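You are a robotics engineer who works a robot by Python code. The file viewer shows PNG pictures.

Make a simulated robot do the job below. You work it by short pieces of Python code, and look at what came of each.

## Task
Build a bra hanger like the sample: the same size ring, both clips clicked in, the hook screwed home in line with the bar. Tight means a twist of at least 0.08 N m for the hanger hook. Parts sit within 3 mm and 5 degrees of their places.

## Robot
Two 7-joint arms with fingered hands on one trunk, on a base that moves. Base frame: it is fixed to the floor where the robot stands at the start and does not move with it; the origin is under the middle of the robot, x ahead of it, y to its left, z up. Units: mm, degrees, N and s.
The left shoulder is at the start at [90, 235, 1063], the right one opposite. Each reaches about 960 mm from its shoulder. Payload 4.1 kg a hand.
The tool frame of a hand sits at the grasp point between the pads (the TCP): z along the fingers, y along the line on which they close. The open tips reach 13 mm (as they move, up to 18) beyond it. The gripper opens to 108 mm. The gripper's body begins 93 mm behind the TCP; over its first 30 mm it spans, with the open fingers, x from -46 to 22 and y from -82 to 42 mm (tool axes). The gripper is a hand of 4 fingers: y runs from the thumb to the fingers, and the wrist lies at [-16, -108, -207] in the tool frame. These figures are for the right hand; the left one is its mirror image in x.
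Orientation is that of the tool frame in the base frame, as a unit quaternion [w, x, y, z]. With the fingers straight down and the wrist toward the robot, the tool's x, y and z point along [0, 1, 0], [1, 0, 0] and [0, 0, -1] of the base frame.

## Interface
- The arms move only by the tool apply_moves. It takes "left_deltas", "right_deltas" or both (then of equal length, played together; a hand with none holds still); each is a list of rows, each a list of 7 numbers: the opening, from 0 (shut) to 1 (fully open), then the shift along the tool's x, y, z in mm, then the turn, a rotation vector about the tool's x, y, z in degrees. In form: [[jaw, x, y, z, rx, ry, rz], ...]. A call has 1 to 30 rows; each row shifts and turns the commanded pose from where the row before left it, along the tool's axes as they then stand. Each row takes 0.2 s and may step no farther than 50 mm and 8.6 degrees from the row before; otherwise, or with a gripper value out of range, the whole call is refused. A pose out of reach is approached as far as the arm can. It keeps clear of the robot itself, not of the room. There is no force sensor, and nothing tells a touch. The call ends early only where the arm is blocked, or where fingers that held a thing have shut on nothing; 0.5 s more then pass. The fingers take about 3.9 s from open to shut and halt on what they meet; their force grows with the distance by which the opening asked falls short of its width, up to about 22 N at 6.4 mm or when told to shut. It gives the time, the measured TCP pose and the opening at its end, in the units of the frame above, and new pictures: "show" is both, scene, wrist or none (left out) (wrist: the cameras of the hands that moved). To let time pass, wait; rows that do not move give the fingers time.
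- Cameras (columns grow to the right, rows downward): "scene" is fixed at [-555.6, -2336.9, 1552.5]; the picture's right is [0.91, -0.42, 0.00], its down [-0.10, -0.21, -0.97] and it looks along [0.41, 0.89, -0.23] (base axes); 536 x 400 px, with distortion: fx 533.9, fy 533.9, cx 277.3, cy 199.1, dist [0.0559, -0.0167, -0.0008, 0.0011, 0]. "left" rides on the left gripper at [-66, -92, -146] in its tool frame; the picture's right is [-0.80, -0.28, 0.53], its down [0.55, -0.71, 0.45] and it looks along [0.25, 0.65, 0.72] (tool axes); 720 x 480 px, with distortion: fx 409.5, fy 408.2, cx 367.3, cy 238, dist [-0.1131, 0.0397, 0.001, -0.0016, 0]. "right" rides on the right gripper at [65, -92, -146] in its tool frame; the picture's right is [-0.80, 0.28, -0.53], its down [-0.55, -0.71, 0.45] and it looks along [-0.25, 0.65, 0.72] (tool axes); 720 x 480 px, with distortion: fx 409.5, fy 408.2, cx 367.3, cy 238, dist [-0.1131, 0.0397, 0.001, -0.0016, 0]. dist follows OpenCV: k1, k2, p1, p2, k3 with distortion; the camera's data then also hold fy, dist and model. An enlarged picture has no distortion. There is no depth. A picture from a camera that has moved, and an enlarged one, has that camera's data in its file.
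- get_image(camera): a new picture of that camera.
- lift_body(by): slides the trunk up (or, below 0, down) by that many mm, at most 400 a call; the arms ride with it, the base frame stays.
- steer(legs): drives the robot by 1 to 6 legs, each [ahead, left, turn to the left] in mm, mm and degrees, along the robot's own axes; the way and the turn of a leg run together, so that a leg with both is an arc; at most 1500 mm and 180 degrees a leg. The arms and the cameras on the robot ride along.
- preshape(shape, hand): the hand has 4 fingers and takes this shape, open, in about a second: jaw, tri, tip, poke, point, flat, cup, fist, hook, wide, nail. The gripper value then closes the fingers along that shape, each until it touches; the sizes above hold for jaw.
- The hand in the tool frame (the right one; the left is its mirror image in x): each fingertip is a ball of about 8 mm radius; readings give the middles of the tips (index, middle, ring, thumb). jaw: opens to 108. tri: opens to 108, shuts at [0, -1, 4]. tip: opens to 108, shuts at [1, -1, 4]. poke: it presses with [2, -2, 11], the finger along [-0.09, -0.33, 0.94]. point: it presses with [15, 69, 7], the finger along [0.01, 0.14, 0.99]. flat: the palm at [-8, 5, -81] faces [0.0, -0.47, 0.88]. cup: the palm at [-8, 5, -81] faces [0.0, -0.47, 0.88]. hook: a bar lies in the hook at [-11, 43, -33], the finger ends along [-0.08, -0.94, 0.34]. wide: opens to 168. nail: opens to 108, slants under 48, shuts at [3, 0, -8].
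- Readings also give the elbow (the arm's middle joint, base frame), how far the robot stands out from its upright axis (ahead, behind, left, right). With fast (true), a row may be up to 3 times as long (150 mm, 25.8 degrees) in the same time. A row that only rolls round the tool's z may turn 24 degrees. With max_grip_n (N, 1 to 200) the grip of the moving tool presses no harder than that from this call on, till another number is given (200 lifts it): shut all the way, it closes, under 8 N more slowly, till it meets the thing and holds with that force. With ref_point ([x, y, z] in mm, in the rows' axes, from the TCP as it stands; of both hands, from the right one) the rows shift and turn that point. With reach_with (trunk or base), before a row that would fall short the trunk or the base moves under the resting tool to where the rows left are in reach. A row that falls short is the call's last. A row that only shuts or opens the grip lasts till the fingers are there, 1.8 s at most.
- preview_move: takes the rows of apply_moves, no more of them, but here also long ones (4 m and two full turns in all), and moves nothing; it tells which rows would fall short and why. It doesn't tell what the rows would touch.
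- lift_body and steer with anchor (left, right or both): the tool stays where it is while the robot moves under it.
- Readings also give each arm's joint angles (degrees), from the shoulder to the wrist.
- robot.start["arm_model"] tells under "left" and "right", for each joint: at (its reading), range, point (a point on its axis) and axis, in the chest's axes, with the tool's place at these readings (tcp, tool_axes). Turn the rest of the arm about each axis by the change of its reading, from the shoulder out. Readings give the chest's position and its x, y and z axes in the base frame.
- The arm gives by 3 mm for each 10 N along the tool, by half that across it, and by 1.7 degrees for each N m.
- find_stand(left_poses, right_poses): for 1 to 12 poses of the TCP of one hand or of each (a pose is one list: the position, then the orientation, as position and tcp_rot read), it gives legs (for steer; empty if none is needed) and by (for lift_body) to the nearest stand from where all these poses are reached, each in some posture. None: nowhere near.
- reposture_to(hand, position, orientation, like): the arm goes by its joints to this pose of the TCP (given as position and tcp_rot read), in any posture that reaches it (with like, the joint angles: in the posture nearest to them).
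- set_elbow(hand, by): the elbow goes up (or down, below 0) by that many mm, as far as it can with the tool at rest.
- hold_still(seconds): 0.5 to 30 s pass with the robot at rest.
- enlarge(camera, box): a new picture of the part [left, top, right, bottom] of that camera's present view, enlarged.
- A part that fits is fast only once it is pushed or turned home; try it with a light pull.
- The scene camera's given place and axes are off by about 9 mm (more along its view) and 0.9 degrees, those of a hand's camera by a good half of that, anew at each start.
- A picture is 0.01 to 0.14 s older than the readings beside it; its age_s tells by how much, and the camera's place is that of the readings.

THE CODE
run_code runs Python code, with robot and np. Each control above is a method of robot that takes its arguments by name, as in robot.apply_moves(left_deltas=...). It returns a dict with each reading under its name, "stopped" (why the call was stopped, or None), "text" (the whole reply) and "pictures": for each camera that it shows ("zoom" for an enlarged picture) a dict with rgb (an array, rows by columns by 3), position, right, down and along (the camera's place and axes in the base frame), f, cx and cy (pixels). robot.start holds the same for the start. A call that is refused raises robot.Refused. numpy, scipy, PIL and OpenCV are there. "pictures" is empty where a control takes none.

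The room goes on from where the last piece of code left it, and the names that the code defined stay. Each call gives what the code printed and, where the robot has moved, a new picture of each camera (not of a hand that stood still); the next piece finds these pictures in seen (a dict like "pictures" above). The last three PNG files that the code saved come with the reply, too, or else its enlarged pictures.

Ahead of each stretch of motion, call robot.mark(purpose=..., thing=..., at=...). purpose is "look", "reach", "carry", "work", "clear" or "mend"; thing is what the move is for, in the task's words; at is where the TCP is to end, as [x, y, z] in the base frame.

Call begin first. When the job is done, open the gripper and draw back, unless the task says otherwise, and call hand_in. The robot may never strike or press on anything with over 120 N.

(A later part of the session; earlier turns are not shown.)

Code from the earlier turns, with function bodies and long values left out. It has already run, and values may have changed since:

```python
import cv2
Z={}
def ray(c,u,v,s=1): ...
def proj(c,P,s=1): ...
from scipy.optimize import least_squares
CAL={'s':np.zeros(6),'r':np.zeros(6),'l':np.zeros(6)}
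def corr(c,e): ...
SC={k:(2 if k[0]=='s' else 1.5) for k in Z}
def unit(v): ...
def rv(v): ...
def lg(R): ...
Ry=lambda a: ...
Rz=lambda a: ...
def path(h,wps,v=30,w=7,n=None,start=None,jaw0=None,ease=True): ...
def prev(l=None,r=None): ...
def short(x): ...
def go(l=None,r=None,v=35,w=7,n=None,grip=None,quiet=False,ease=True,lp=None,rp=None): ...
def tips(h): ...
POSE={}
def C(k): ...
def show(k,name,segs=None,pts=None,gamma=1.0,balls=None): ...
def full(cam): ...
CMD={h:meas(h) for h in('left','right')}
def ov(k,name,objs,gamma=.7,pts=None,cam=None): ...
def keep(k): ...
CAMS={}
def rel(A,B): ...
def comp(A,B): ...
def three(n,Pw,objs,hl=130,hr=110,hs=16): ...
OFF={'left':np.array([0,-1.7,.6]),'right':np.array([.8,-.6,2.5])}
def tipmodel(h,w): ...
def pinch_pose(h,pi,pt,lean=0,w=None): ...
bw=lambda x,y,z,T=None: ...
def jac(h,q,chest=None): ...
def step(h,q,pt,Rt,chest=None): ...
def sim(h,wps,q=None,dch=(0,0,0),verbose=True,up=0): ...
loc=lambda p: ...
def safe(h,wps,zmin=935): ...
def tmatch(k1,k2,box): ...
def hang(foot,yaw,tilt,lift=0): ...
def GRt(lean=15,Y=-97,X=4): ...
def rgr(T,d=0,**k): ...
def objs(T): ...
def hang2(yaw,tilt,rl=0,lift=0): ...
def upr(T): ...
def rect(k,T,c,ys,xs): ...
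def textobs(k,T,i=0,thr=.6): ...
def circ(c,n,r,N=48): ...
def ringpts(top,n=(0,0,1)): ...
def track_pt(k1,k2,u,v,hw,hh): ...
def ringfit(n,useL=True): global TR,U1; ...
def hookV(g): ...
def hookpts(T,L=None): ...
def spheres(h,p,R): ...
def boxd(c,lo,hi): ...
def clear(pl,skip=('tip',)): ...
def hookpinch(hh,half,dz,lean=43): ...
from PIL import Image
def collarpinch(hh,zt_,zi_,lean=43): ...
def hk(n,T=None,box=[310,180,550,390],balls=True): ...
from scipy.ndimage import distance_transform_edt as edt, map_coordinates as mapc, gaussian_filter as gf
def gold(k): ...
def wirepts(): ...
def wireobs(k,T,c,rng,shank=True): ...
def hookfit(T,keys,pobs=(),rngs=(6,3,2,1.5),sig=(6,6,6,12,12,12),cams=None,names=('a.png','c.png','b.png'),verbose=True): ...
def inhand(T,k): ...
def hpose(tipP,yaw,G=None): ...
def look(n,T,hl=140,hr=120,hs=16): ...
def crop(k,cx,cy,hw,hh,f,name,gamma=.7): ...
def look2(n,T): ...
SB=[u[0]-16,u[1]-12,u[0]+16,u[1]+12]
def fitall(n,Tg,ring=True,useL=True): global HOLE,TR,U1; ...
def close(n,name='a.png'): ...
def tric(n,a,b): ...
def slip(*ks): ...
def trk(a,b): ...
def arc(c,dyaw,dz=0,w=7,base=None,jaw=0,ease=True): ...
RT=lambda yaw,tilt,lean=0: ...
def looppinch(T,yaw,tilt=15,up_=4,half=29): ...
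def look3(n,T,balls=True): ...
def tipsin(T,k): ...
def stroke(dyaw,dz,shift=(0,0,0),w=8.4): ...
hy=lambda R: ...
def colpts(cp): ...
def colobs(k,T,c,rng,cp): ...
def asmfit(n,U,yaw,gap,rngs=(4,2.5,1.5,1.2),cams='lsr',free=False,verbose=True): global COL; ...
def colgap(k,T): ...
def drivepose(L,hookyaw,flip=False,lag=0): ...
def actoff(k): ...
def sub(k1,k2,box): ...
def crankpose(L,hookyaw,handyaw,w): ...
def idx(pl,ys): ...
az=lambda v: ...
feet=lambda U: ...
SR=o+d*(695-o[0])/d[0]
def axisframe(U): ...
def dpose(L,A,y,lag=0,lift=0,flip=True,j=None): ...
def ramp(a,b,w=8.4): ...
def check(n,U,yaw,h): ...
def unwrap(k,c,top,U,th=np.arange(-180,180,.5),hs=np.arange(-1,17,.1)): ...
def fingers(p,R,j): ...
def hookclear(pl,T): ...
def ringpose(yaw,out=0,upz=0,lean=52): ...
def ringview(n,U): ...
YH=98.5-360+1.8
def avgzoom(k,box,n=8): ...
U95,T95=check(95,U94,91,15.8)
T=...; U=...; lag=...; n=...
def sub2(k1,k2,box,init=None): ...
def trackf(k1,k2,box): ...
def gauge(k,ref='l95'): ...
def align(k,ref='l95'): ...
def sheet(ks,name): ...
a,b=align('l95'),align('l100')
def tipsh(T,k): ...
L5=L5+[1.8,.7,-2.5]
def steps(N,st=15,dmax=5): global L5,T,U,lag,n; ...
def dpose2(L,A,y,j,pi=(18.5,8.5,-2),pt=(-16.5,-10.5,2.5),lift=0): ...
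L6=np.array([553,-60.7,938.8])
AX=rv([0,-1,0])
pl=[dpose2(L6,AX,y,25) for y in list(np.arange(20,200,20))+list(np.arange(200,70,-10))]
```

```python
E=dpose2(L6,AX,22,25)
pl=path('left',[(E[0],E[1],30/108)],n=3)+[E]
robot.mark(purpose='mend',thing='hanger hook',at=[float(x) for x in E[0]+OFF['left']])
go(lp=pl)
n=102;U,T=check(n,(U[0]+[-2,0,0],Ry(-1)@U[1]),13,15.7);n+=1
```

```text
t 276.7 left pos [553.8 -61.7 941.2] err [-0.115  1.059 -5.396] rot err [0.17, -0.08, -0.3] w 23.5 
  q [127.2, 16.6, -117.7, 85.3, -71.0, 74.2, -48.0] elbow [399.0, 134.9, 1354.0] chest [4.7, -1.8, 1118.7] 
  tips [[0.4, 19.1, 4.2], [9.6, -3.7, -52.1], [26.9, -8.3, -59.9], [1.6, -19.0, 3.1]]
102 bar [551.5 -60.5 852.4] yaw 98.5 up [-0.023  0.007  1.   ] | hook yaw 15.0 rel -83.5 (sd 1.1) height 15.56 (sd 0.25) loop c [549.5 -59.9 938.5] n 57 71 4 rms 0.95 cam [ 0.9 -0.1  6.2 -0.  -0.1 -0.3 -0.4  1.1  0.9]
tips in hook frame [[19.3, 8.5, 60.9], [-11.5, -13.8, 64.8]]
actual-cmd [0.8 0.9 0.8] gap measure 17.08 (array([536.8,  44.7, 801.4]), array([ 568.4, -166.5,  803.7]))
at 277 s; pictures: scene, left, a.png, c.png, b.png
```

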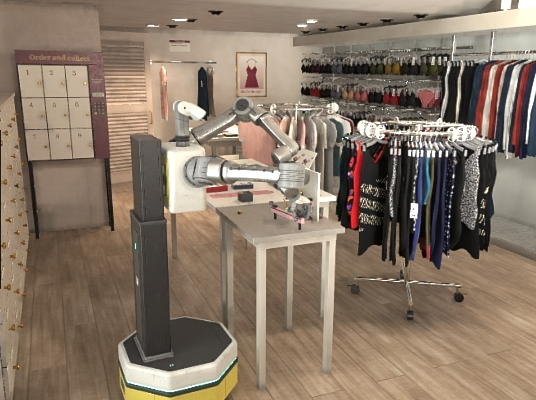

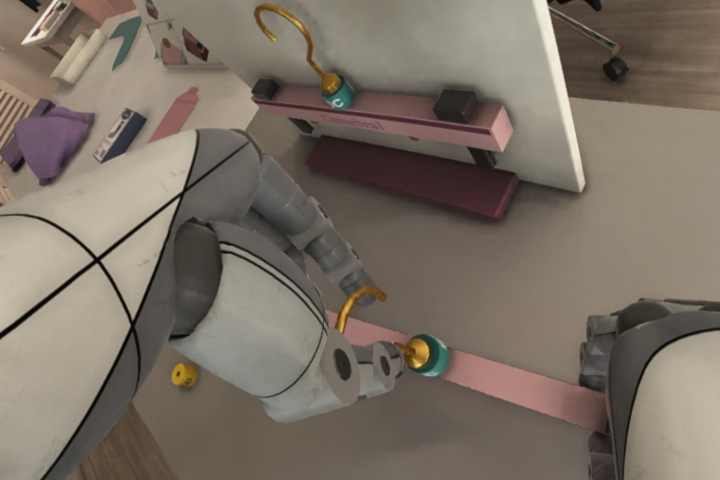

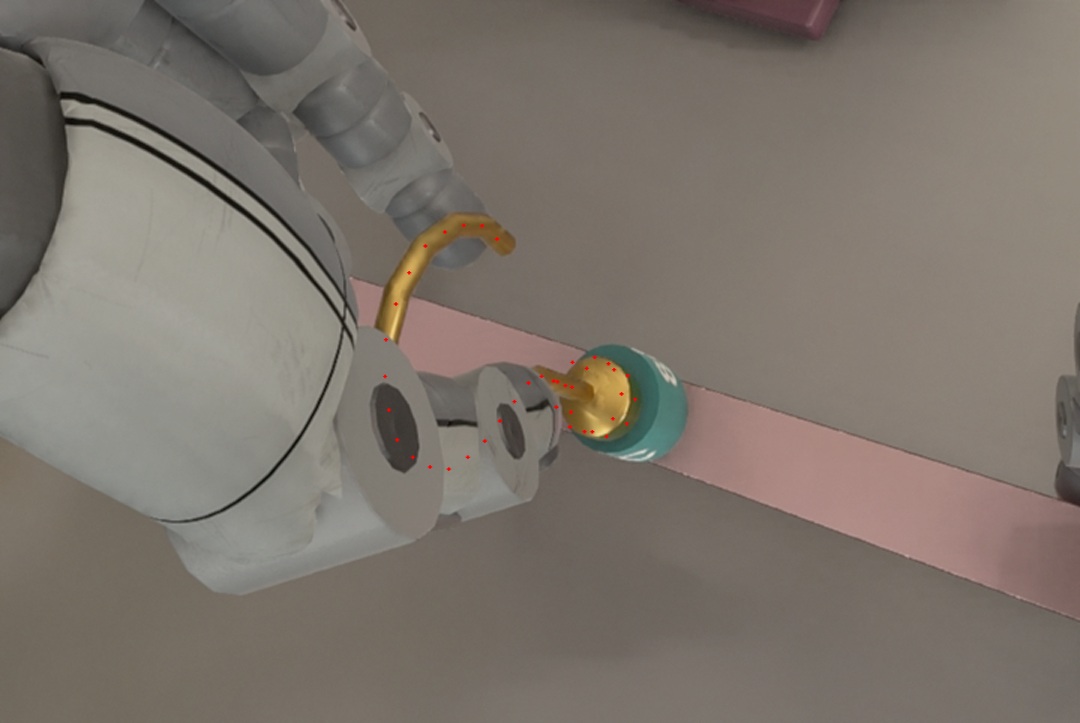

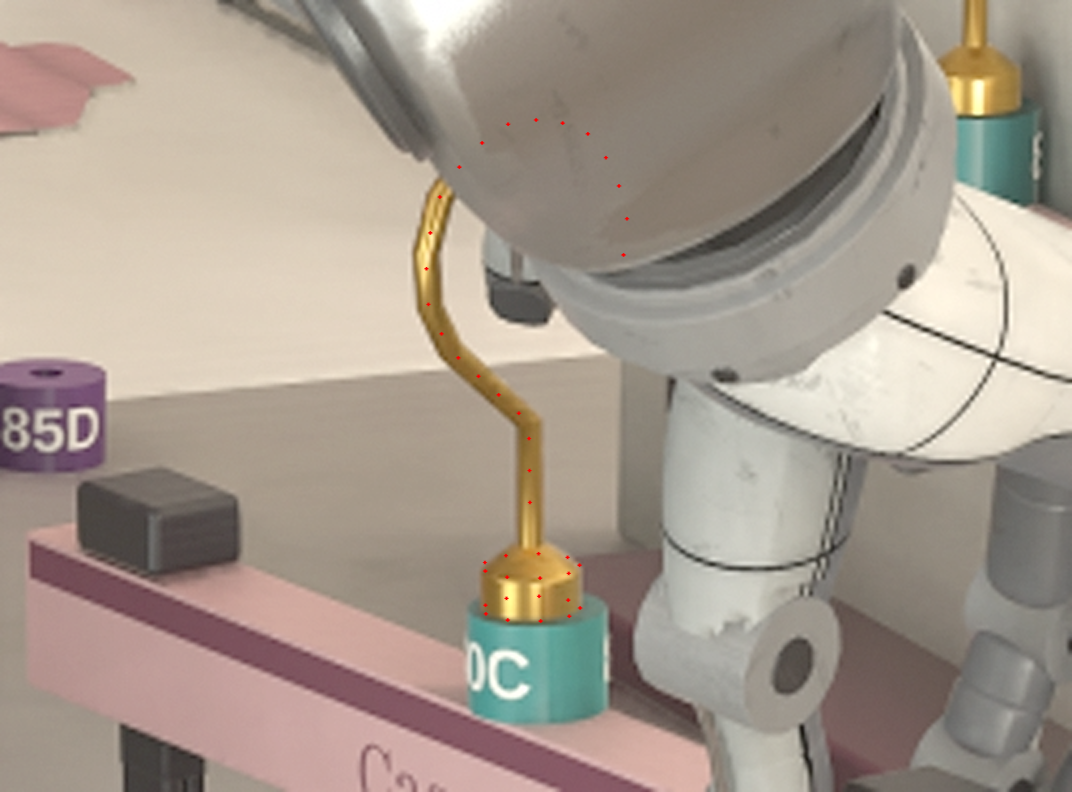

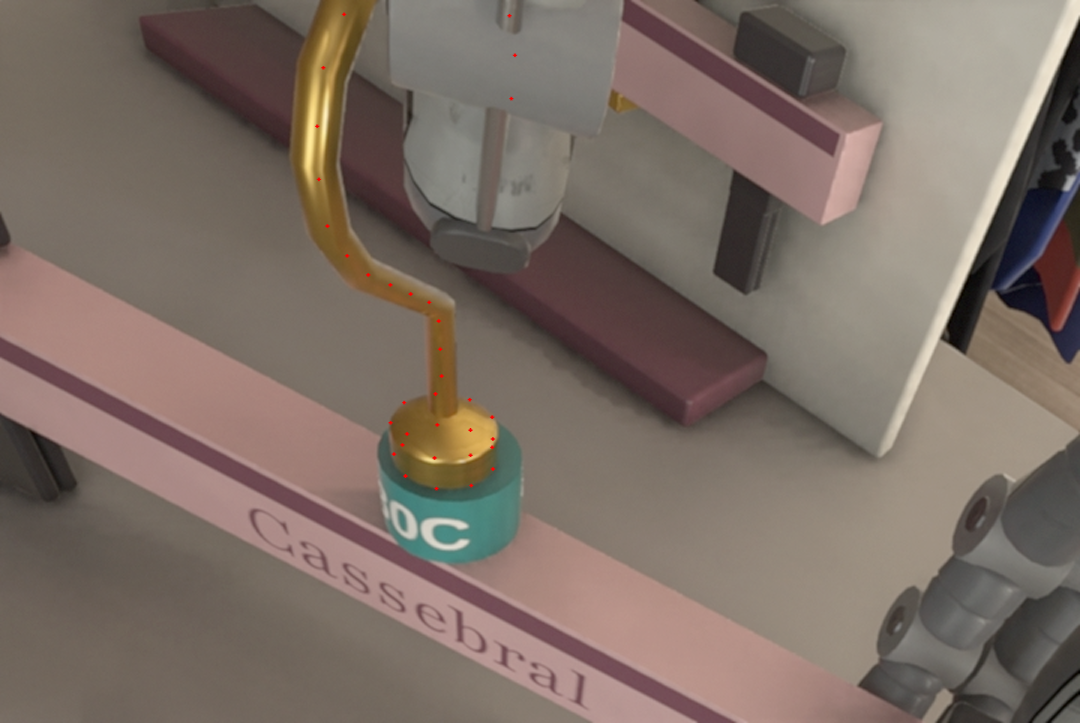

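```python
_colobs=colobs
def colobs(k,*a): return [] if k[0]=='l' else _colobs(k,*a)
L6=np.array([551.6,-60.5,938.8]);yh=22
def steps2(N,st=13,dmax=6):
    global yh,U,T,n
    for it in range(N):
        rowsl=[yh-st/2,yh-st] if st>8 else [yh-st]
        yh=rowsl[-1];x=go(lp=[dpose2(L6,AX,l,25) for l in rowsl],quiet=True)
        U,T=check(n,U,min(az(T[1][:,0]),max(yh,az(T[1][:,0])-st*.8)),15.6);d=(az(T[1][:,0])-yh+180)%360-180;th=trackf('l102','l%d'%n,(480,385,545,490))[0]
        print('>> y',yh,'hook behind by %.1f'%d,'thumb px',np.round(th,1));n+=1
        if d>dmax or abs(az(U[1][:,1])-98.5)>2.5 or x.get('stopped') or 'short' in x['text']: break
robot.mark(purpose='work',thing='hanger hook',at=[float(x) for x in dpose2(L6,AX,-85,25)[0]+OFF['left']])
steps2(4)
```

```text
103 bar [551.2 -61.4 852.6] yaw 98.8 up [-0.03  -0.008  1.   ] | hook yaw 14.3 rel -84.5 (sd 1.2) height 15.90 (sd 0.29) loop c [548.6 -62.1 939.1] n 55 43 4 rms 0.57 cam [ 0.1  1.1  2.7  0.1 -0.1 -0.4 -0.9  0.3  1. ]
tips in hook frame [[22.6, 8.4, 56.0], [-15.6, -8.5, 62.8]]
actual-cmd [ 0.5  1.2 -1.7] gap measure 17.11 (array([536.3,  44.5, 803.2]), array([ 569.1, -166.6,  802.6]))
>> y 9 hook behind by 5.3 thumb px [ 2.7 13.1]
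104 bar [549.3 -61.7 853. ] yaw 100.0 up [-0.09  -0.01   0.996] | hook yaw 16.1 rel -84.0 (sd 1.0) height 15.79 (sd 0.29) loop c [541.5 -62.6 939. ] n 62 44 4 rms 0.90 cam [ 0.2  1.   0.9 -0.1 -0.  -0.3  1.2 -0.6  0.4]
tips in hook frame [[26.7, -2.3, 53.5], [-3.1, -6.0, 59.4]]
actual-cmd [ 1.2  0.7 -5.5] gap measure 17.03 (array([535.1,  44. , 802.8]), array([ 572.4, -166.4,  804. ]))
>> y -4 hook behind by 20.1 thumb px [ -4.2 -17.2]
at 279 s; pictures: scene, left, a.png, c.png, b.png
```

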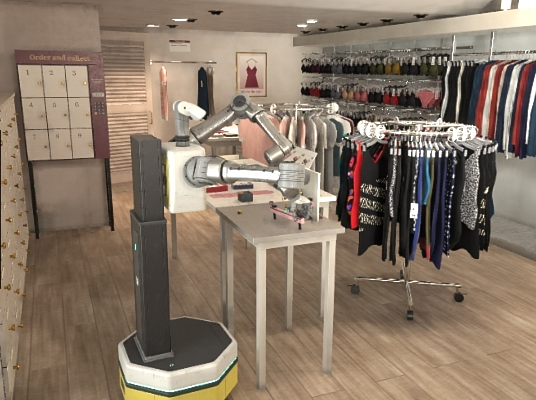

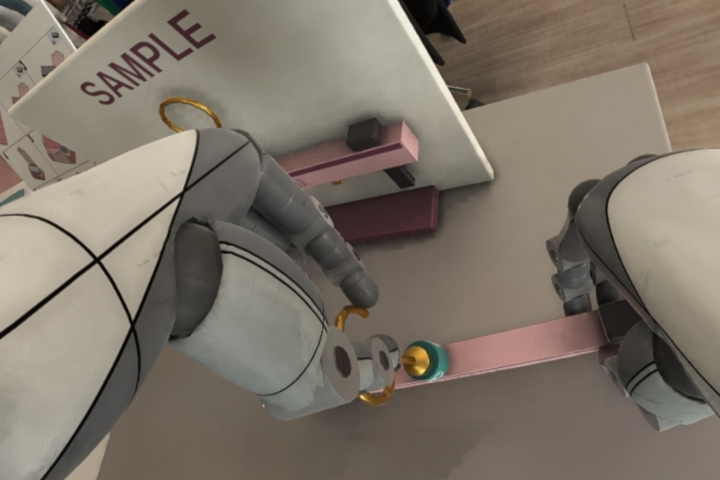

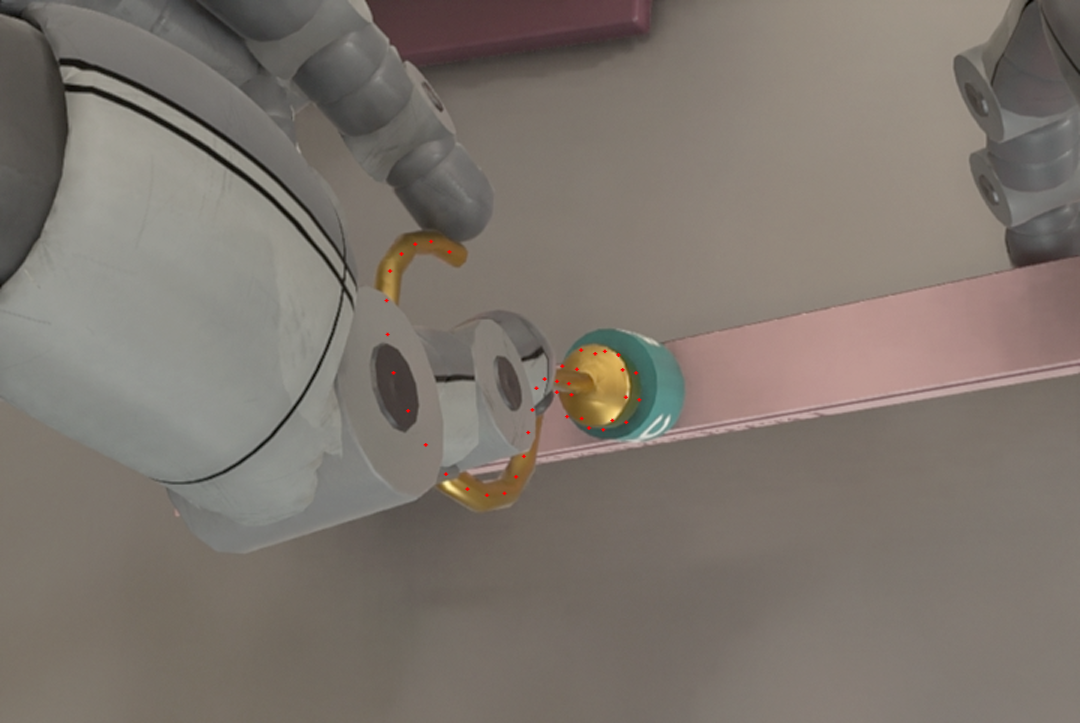

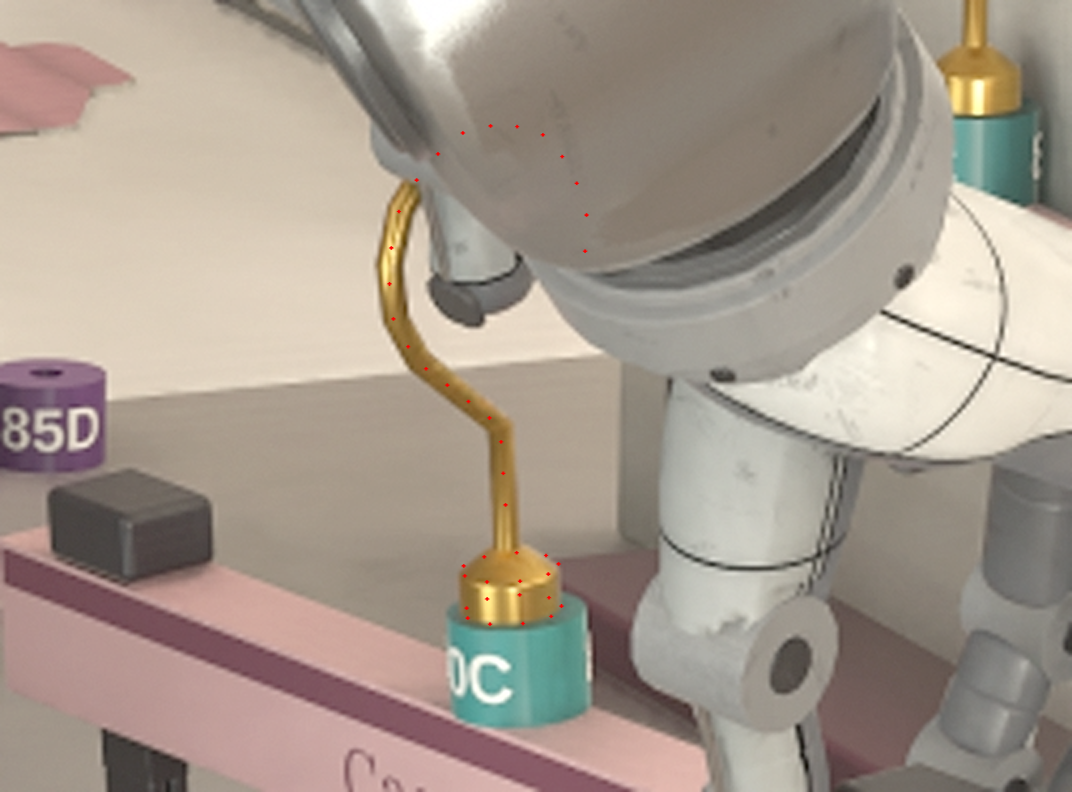

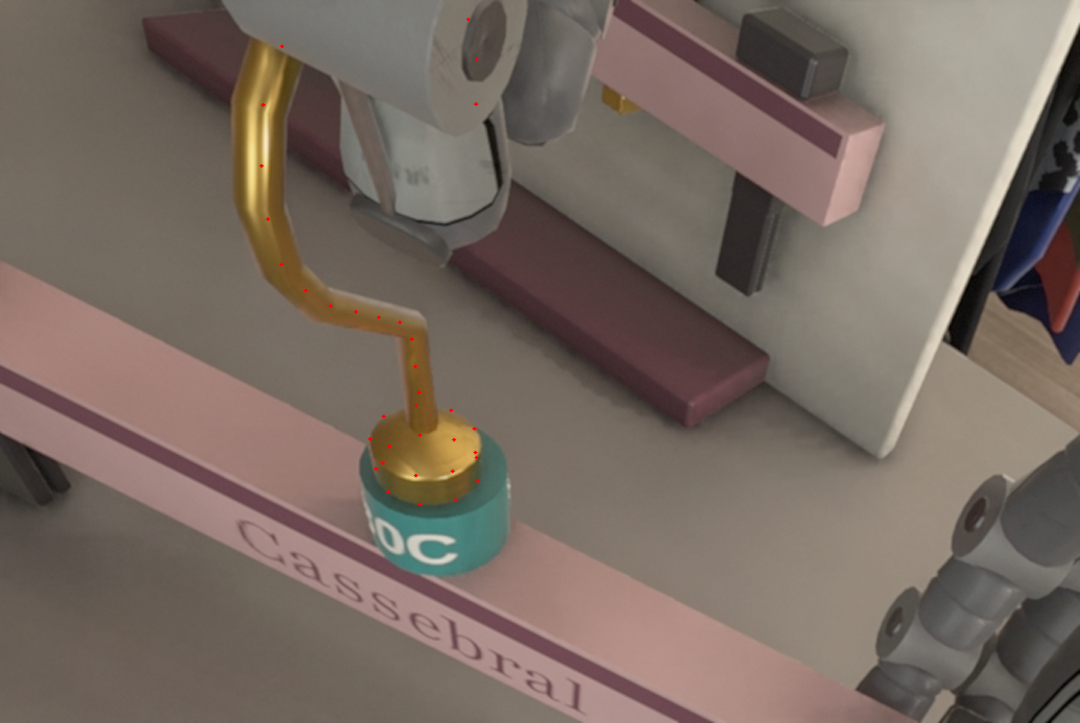

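```python
L6=np.array([548.5,-60.8,939.5])
pl=[dpose2(L6+[d,0,0],AX,y,56) for y,d in((-4,1),(-4,-1),(-4,-1),(-3,0),(3,0),(11,0),(19,0),(23,0))]
robot.mark(purpose='mend',thing='hanger hook',at=[float(x) for x in pl[-1][0]+OFF['left']])
go(lp=pl)
n=105;U,T=check(n,U95,15,15.7);n+=1
def zat(k,P,half,N=6):
    cam={'s':'scene','l':'left','r':'right'}[k[0]];u,v=proj(corr(full(cam),CAL[k[0]]),np.array(P,float))[0];avgzoom(k,[u-half,v-half*2/3,u+half,v+half*2/3],N)
zat('lS',SR,60);zat('lM',T[0],60);zat('rM',T[0],60);avgzoom('sM',[SB[0]+7,SB[1]-5,SB[2]+7,SB[3]-5])
show('lS','a.png',gamma=.7);show('lM','b.png',gamma=.7);show('rM','c.png',gamma=.7)
```

```text
t 280.6 left pos [552.5 -62.4 942.9] err [ 3.081  0.426 -4.396] rot err [0.2, -0.05, -0.32] w 58.9 
  q [128.2, 16.2, -118.4, 85.5, -69.5, 74.0, -47.3] elbow [397.1, 130.8, 1357.1] chest [5.7, -2.7, 1118.8] 
  tips [[-0.7, 36.1, 4.1], [8.7, -3.9, -51.0], [28.1, -8.6, -59.9], [3.7, -35.7, 3.3]]
105 bar [547.6 -62.  852.8] yaw 100.8 up [-0.124 -0.019  0.992] | hook yaw 16.4 rel -84.5 (sd 1.1) height 15.90 (sd 0.33) loop c [536.9 -63.7 938.6] n 65 44 4 rms 0.84 cam [ 0.9  0.9  0.1 -0.1 -0.  -0.2  0.2 -0.3  0.3]
tips in hook frame [[44.7, 18.6, 50.4], [-13.8, -21.4, 62.6]]
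actual-cmd [ 3.9  1.3 -4.3] gap measure 16.75 (array([533.8,  43.8, 802.9]), array([ 573.8, -166. ,  803.9]))
at 281 s; pictures: scene, left, a.png, b.png, c.png
```

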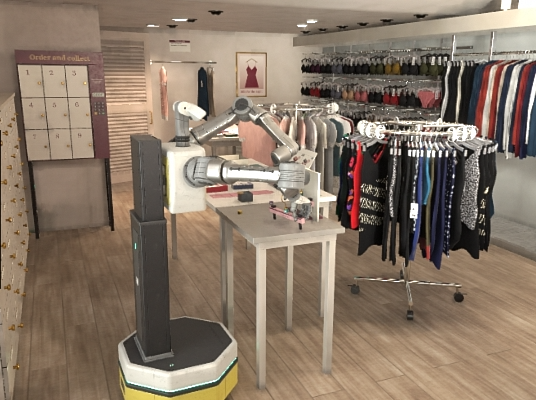

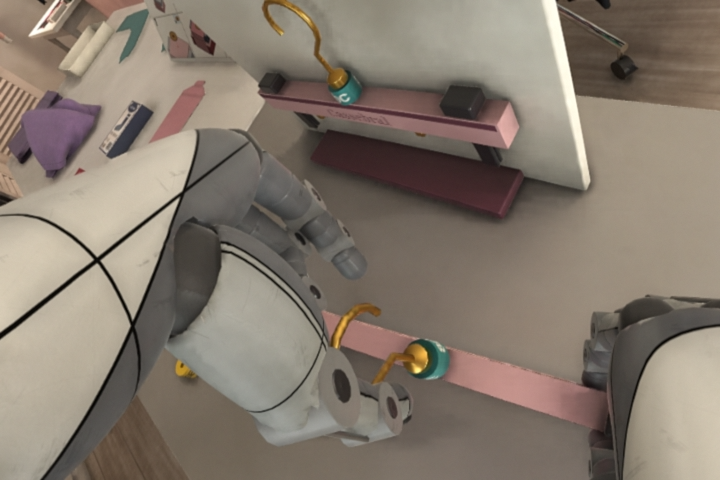

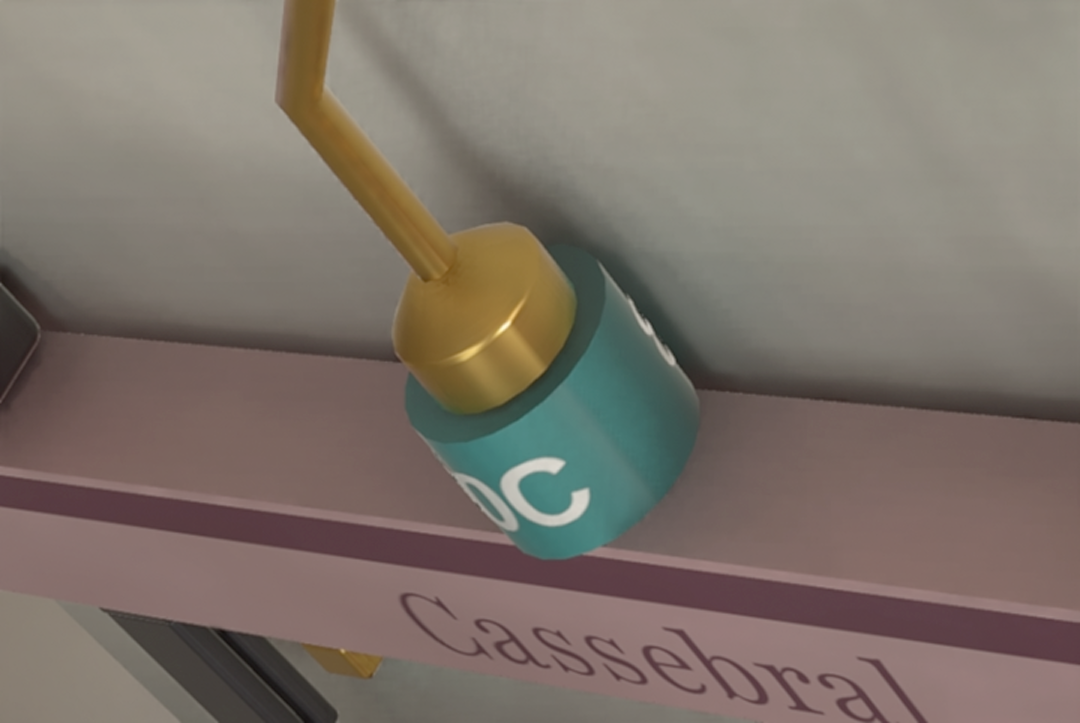

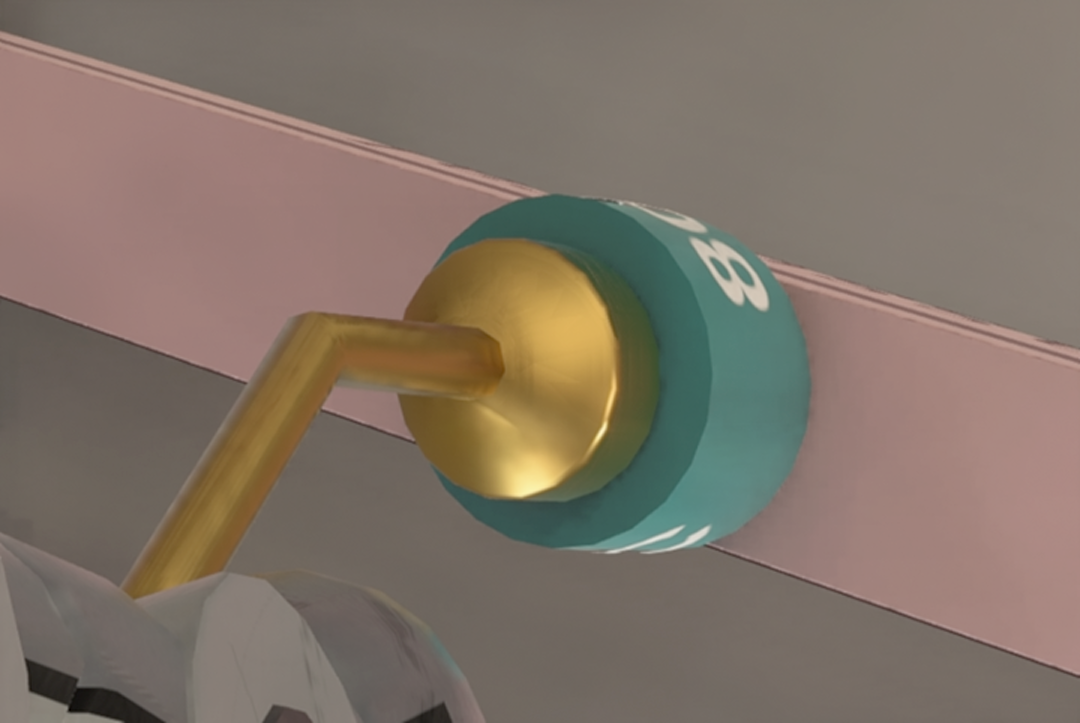

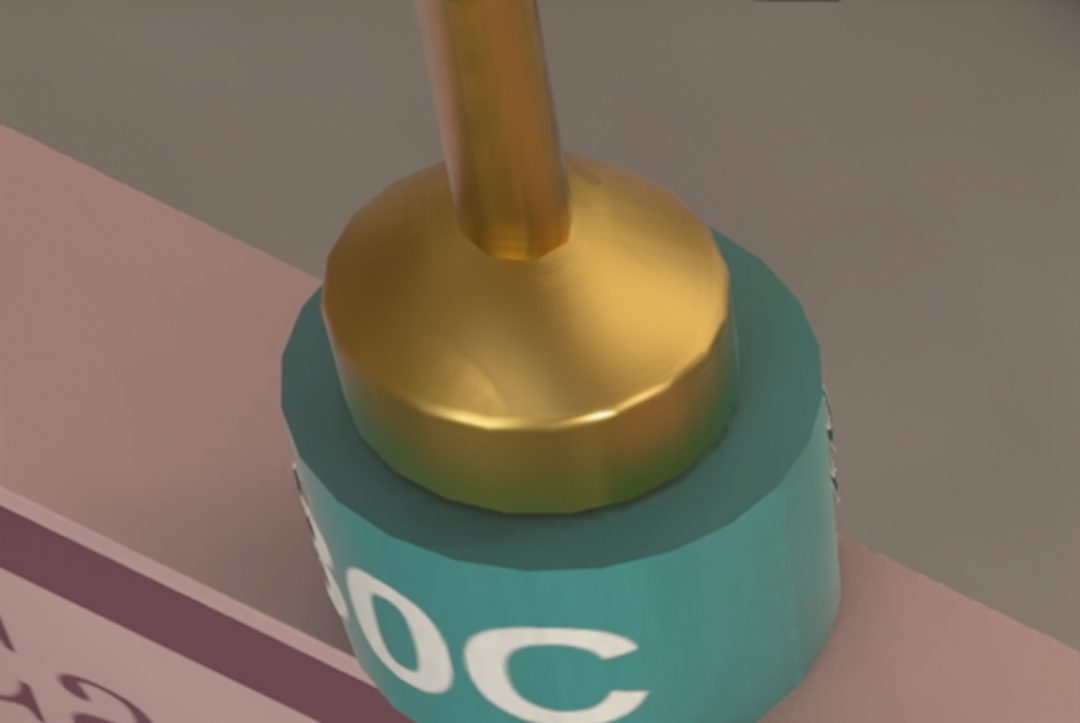

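```python
LAB={k:gf(cv2.cvtColor((255*(Z[k]['rgb']/255.)**.7).astype(np.uint8),cv2.COLOR_RGB2LAB).astype(float),(.8,.8,0)) for k in('lS','lM','rM','r4','l1','r94m','sM','s7','s94m')}
GEO=np.array([10.95,15.8,7.75,5.9])
def circs(P,A,off,gap,G):
    c0=P+A@[off[0],off[1],0]
    return {'rt':(c0,G[0]),'rb':(c0-G[1]*A[:,2],G[0]),'cb':(P+gap*A[:,2],G[2]),'ct':(P+(gap+G[3])*A[:,2],G[2])}
ARC={'rt':(0,115),'rb':(0,70),'cb':(0,75),'ct':(100,150)}
def edgeobs(k,c,P,A,off,gap,G,rng):
    out=[];d=A.T@(c['position']-P);a0=np.arctan2(d[1],d[0]);ppm=c['f']/((P-c['position'])@c['along']);H,W=LAB[k].shape[:2]
    for nm,(cc,r) in circs(P,A,off,gap,G).items():
        lo,hi=ARC[nm]
        if nm=='ct' and d[2]/np.linalg.norm(d)<.66: hi=112 if d[2]/np.linalg.norm(d)>.5 else 0
        for t in np.radians(np.r_[-np.arange(lo+1.5,hi,3),np.arange(lo+1.5,hi,3)])+a0:
            e=np.array([np.cos(t),np.sin(t),0]);u=proj(c,cc+r*A@e)[0];tg=unit(proj(c,cc+r*A@[np.cos(t+.01),np.sin(t+.01),0])[0]-u);nn=np.array([tg[1],-tg[0]])
            if not(12<u[0]<W-12 and 12<u[1]<H-12): continue
            s=np.arange(-rng*ppm-1,rng*ppm+1,.1);q=u+s[:,None]*nn
            pr=np.stack([np.mean([mapc(LAB[k][...,ch],[q[:,1]+o*tg[1],q[:,0]+o*tg[0]],order=1) for o in(-1.5,0,1.5)],0) for ch in range(3)],1)*[.5 if nm!='cb' else .5,1,1]
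            g=np.linalg.norm(np.gradient(gf(pr,(5,0)),axis=0),axis=1);i=g.argmax()
            if 2<i<len(s)-3 and g[i]>.08: out.append((k,nm,e,nn,u+s[i]*nn,ppm))
    return out
def gapfit(sets,G,free=True,rngs=(1.2,.6,.35,.25)):
    """sets: list of (keys,P,A,mine)"""
    keys=sum([s[0] for s in sets],[]);Cs={k:C(k) for k in keys};ns=len(sets)
    sg=np.r_[[.05,.3,.3,.5] if free else [.001]*4,np.ravel([[3,3,3,1,1,1 if s[3] else .001,1 if s[3] else .001,1] for s in sets]),[1.5]*3*len(keys)];x=np.zeros(len(sg))
    def un(x,i):
        y=x[4+8*i:];return sets[i][1]+y[:3],rv([y[3],y[4],0])@sets[i][2],y[5:7],y[7],G+x[:4]
    def mc(x,k):
        c=dict(Cs[k]);c['position']=c['position']+INIT.get(k,0)+x[4+8*ns+3*keys.index(k):][:3];return c
    for rng in rngs:
        O=[(i,o) for i,s in enumerate(sets) for k in s[0] for o in edgeobs(k,mc(x,k),*un(x,i),rng)]
        def f(x):
            U_=[un(x,i) for i in range(ns)];CC=[circs(*u) for u in U_];cc={k:mc(x,k) for k in keys}
            return np.r_[[(proj(cc[k],CC[i][nm][0]+CC[i][nm][1]*U_[i][1]@e)[0]-u)@nn/ppm/.08 for i,(k,nm,e,nn,u,ppm) in O],x/sg]
        s=least_squares(f,x,loss='cauchy' if rng<.5 else 'soft_l1');x=s.x
    sd=np.sqrt(np.diag(np.linalg.inv(s.jac.T@s.jac)));print('G',G+x[:4],'med res',np.median(np.abs(s.fun[:len(O)]))*.08)
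    ims=[]
    for i,st in enumerate(sets):
        P,A,off,gap,G2=un(x,i);print(st[0],'gap %.3f sd %.3f'%(gap,sd[4+8*i+7]),'off',off,'axis',A[:,2])
        for k in st[0]:
            c=mc(x,k);pts=[circs(P,A,off,gap,G2)[o[1]][0]+circs(P,A,off,gap,G2)[o[1]][1]*A@o[2] for j,o in O if o[0]==k][::2]
            im=ov(k,None,[],pts=pts,cam=c);u=proj(c,P-3*A[:,2],SC[k])[0];h=18*c['f']*SC[k]/((P-c['position'])@c['along'])
            ims.append(cv2.warpAffine(im,np.array([[200/h,0,200-u[0]*200/h],[0,200/h,200-u[1]*200/h]]),(400,400),flags=cv2.INTER_AREA))
    while len(ims)%3: ims.append(0*ims[0])
    Image.fromarray(np.vstack([np.hstack(ims[i:i+3]) for i in range(0,len(ims),3)])).save('a.png');return G+x[:4]
def initcam(k,P,u,v):
    o,d=ray(C(k),u,v,SC[k]);return P-(o+d*((P-o)@d))
PM=bw(12.8+15.75,0,0,U);AM=axisframe(U)
INIT={'lS':initcam('lS',SR,508,343),'r4':initcam('r4',SR,371*1.5-170+152/1.5,344*1.5-170+138/1.5),'l1':initcam('l1',SR,378*1.5-170+108/1.5,308*1.5-170+302/1.5),'lM':initcam('lM',PM,555,372),'rM':initcam('rM',PM,545,375)}
print(INIT)
GEO2=gapfit([(['lS','r4','l1'],SR,np.eye(3),False),(['lM','rM'],PM,AM,True)],GEO)
```

```text
{'lS': array([ 0.143, -2.238, -2.953]), 'r4': array([ 0.246, -7.166, -4.954]), 'l1': array([ -4.791, -11.693,   1.29 ]), 'lM': array([0.483, 1.331, 0.608]), 'rM': array([ 0.328, -0.171,  0.094])}
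G [10.77  15.706  7.763  6.011] med res 0.025672171579930476
['lS', 'r4', 'l1'] gap 0.127 sd 0.023 off [-0.  0.] axis [0.004 0.007 1.   ]
['lM', 'rM'] gap 0.109 sd 0.055 off [ 0.375 -0.324] axis [-0.127 -0.016  0.992]
at 281 s; pictures: a.png
```

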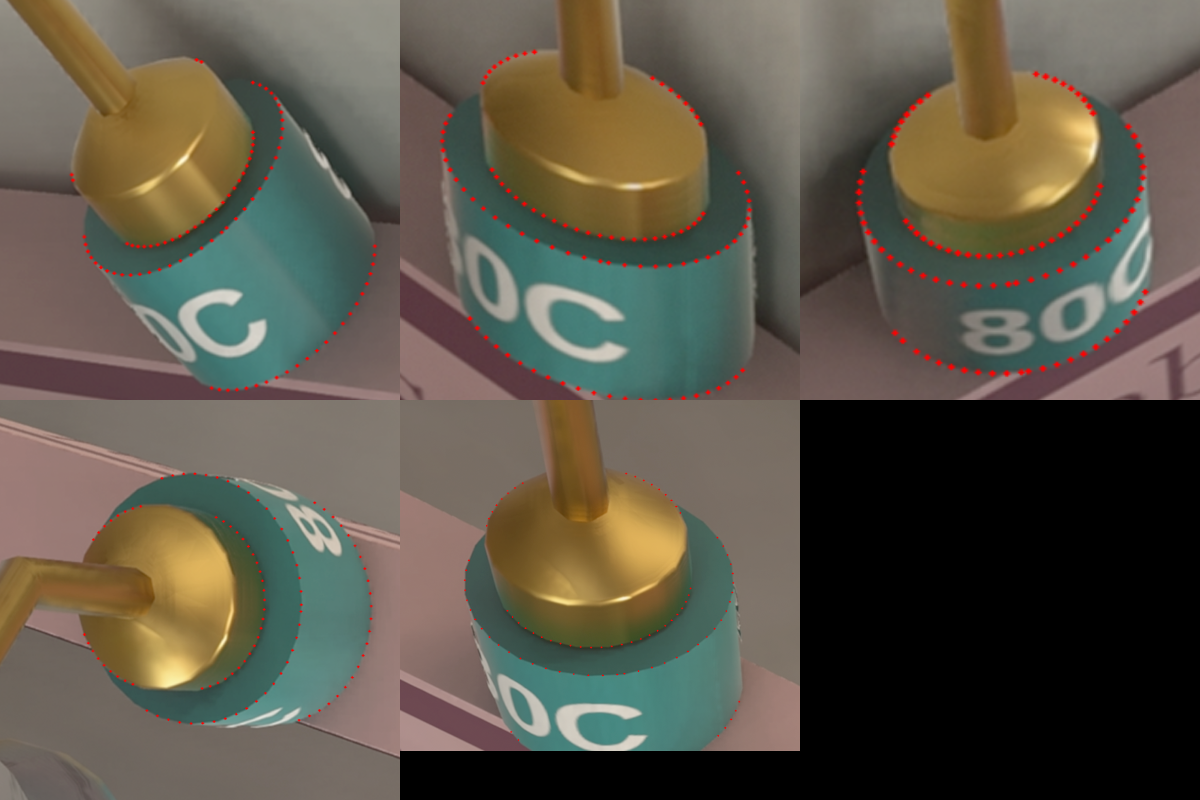

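```python
pr,Rr=CMD['right'];f1,f2=feet(U);D=rv(unit((f1-f2)*[1,1,0])*2.5);pr2=f2+D@(pr-f2);Rr2=D@Rr;pr2[2]=pr[2]
rp=[(pr+[0,0,2.5],Rr,0),(pr+[0,0,4.5],Rr,0)]+path('right',[(pr2+[0,0,4.5],Rr2,0)],n=3,start=(pr+[0,0,4.5],Rr))+[(pr2+[0,0,z],Rr2,0) for z in(4.5,2,-.3)]
robot.mark(purpose='mend',thing='hanger bar',at=[float(x) for x in pr2])
go(rp=rp,grip=20)
U,T=check(n,U95,15,15.7);n+=1
print('right tips in bar frame',np.round((tips('right')-U[0])@U[1],1).tolist())
```

```text
t 282.7 right pos [ 568.4 -154.9  853.2] err [-0.806  0.013  1.55 ] rot err [0.23, 0.3, -0.08] w 14.0 
  q [72.6, 70.7, -78.0, 116.3, -121.3, 44.4, -111.4] elbow [334.6, -530.2, 1152.1] chest [5.7, -2.7, 1118.8] 
  tips [[8.1, 12.7, 2.9], [-8.6, 12.9, 4.4], [-27.0, 12.2, 0.1], [0.1, -16.0, 2.5]]
106 bar [550.1 -61.5 852.8] yaw 100.6 up [-0.062 -0.002  0.998] | hook yaw 17.3 rel -83.3 (sd 1.0) height 15.78 (sd 0.28) loop c [544.7 -61.7 939. ] n 60 44 4 rms 0.66 cam [ 0.9  0.8  0.9 -0.1 -0.  -0.2 -0.1 -0.2 -0.1]
tips in hook frame [[37.3, 18.0, 54.1], [-22.6, -20.9, 62.5]]
actual-cmd [ 3.9  1.1 -3.6] gap measure 16.90 (array([533.6,  43.5, 802. ]), array([ 572.9, -166.4,  804.1]))
right tips in bar frame [[-1.5, -86.3, -13.2], [-7.4, -102.0, -13.6], [-8.1, -120.9, -13.3], [-2.5, -94.7, 15.3]]
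at 283 s; pictures: scene, a.png, c.png, b.png
```

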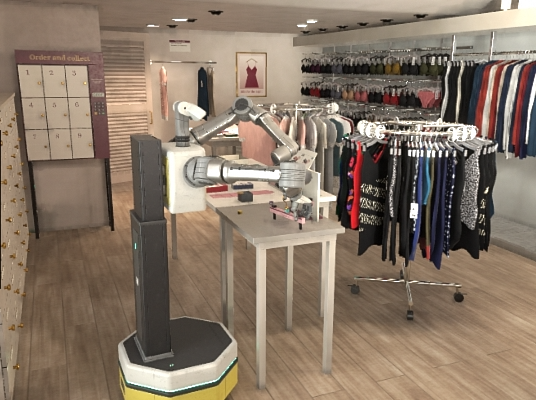

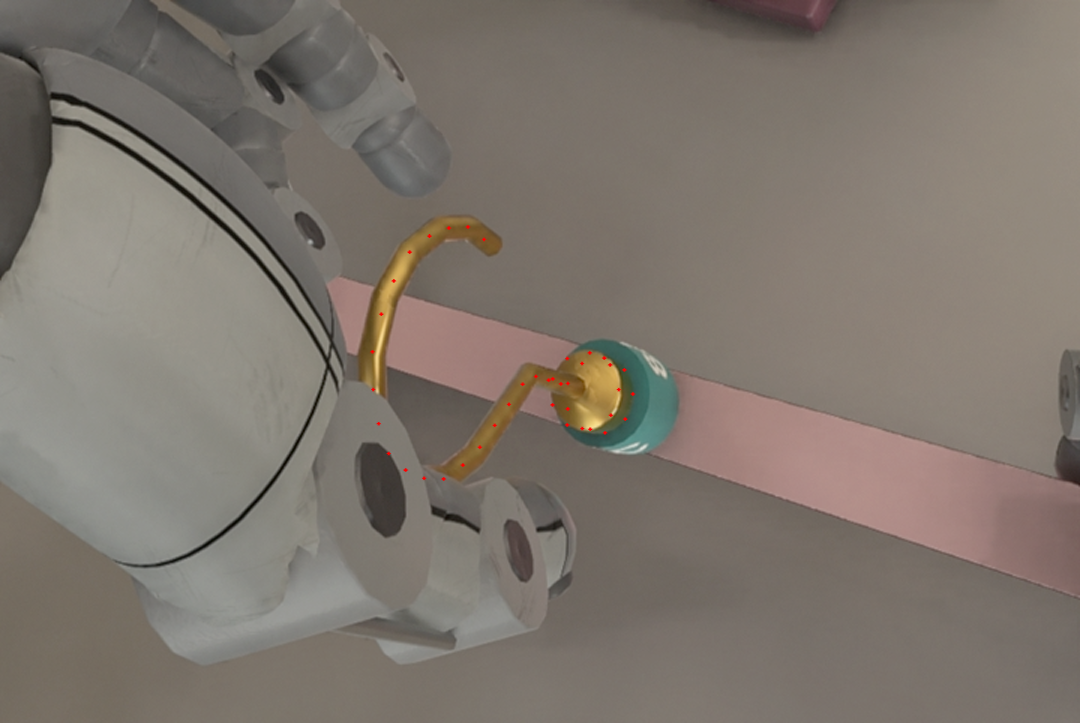

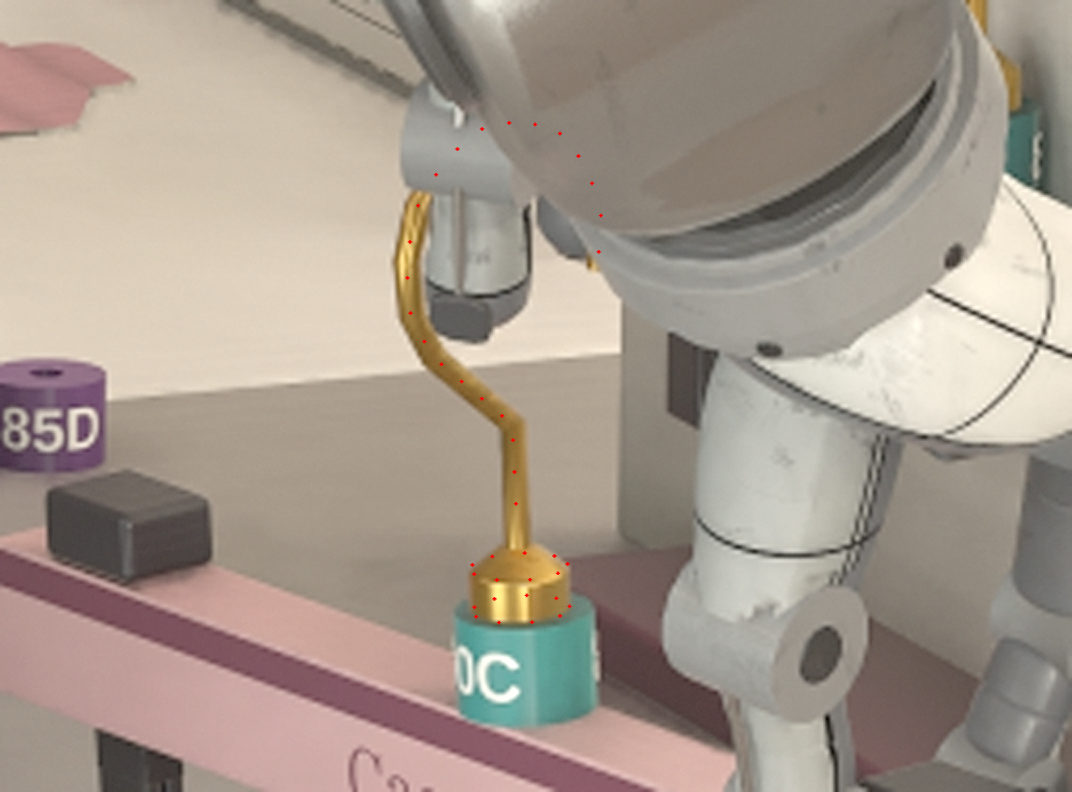

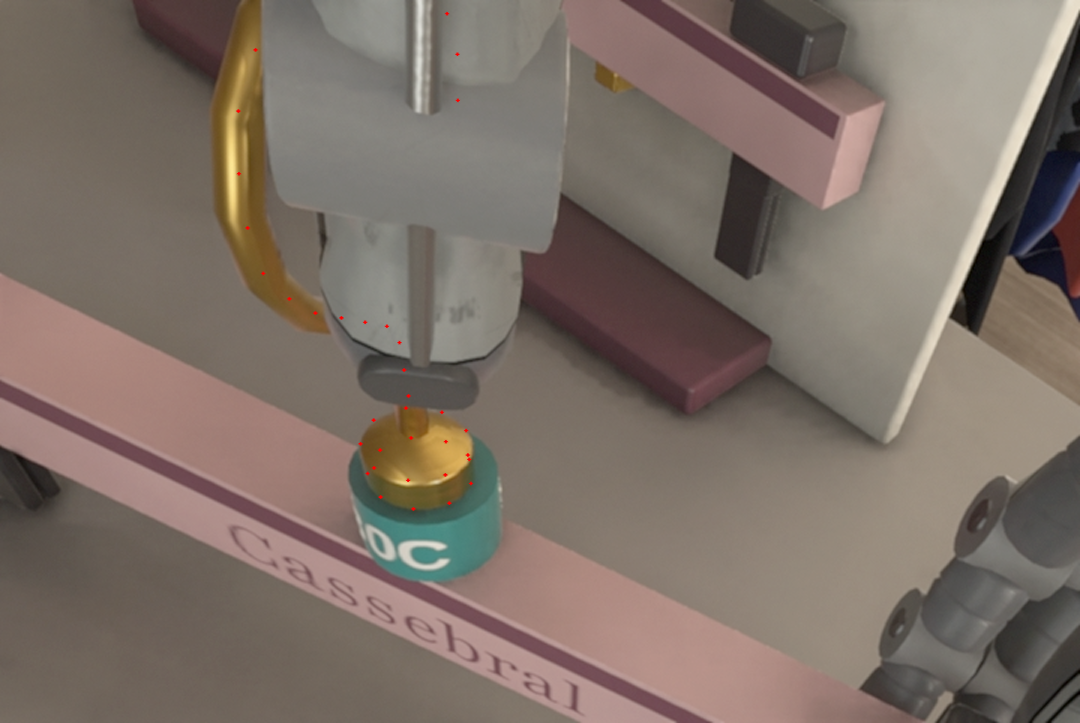

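```python
OFF['left']=np.array([3.3,1,-4.]);L7=np.array([545.6,-61.6,939.]);AX=rv([0,-3,0])
dp3=lambda L,y,j=20,lift=0:dpose2(L,AX,y,j,(15.3,8.2,-1),(-13.7,-11,1),lift)
E=dp3(L7,30);tst=[dp3(L7,y) for y in np.arange(30,-100,-8)];print(hy(E[1]),short(prev(l=tst)),clear(tst))
pl=path('left',[(E[0],E[1],38/108)],n=3)+[E]
robot.mark(purpose='reach',thing='hanger hook',at=[float(x) for x in E[0]+OFF['left']])
go(lp=pl,grip=20)
U,T=check(n,U,17,15.8);n+=1
```

```text
65.57883437561338 every row is in reach {'sample': (86, 'knuck', 10), 'right': (5, 'cam', 4), 'hanger': (80, 'pip', 0), 'table': (157, 'pip', 0)}
t 285.4 left pos [544.8 -61.9 941.6] err [ 1.105  1.191 -5.021] rot err [-0.05, -0.33, 0.05] w 18.7 
  q [129.2, 12.2, -120.0, 83.0, -65.7, 79.0, -36.5] elbow [389.4, 103.6, 1352.9] chest [5.6, -2.8, 1118.8] 
  tips [[0.0, 17.8, 4.8], [8.7, -3.9, -51.0], [28.1, -8.6, -59.9], [1.2, -18.2, 3.5]]
107 bar [549.9 -61.  852.7] yaw 101.1 up [-0.064 -0.012  0.998] | hook yaw 15.8 rel -85.3 (sd 1.3) height 15.96 (sd 0.29) loop c [544.3 -62.1 939.1] n 63 44 4 rms 0.77 cam [ 0.7  0.3  0.6 -0.1 -0.  -0.1  0.1 -0.2  2.1]
tips in hook frame [[12.8, 13.6, 55.4], [-11.3, -13.1, 58.0]]
actual-cmd [ 1.8  1.4 -4.4] gap measure 17.01 (array([532.5,  44.4, 802.9]), array([ 573.7, -165.2,  803. ]))
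at 285 s; pictures: scene, left, a.png, c.png, b.png
```

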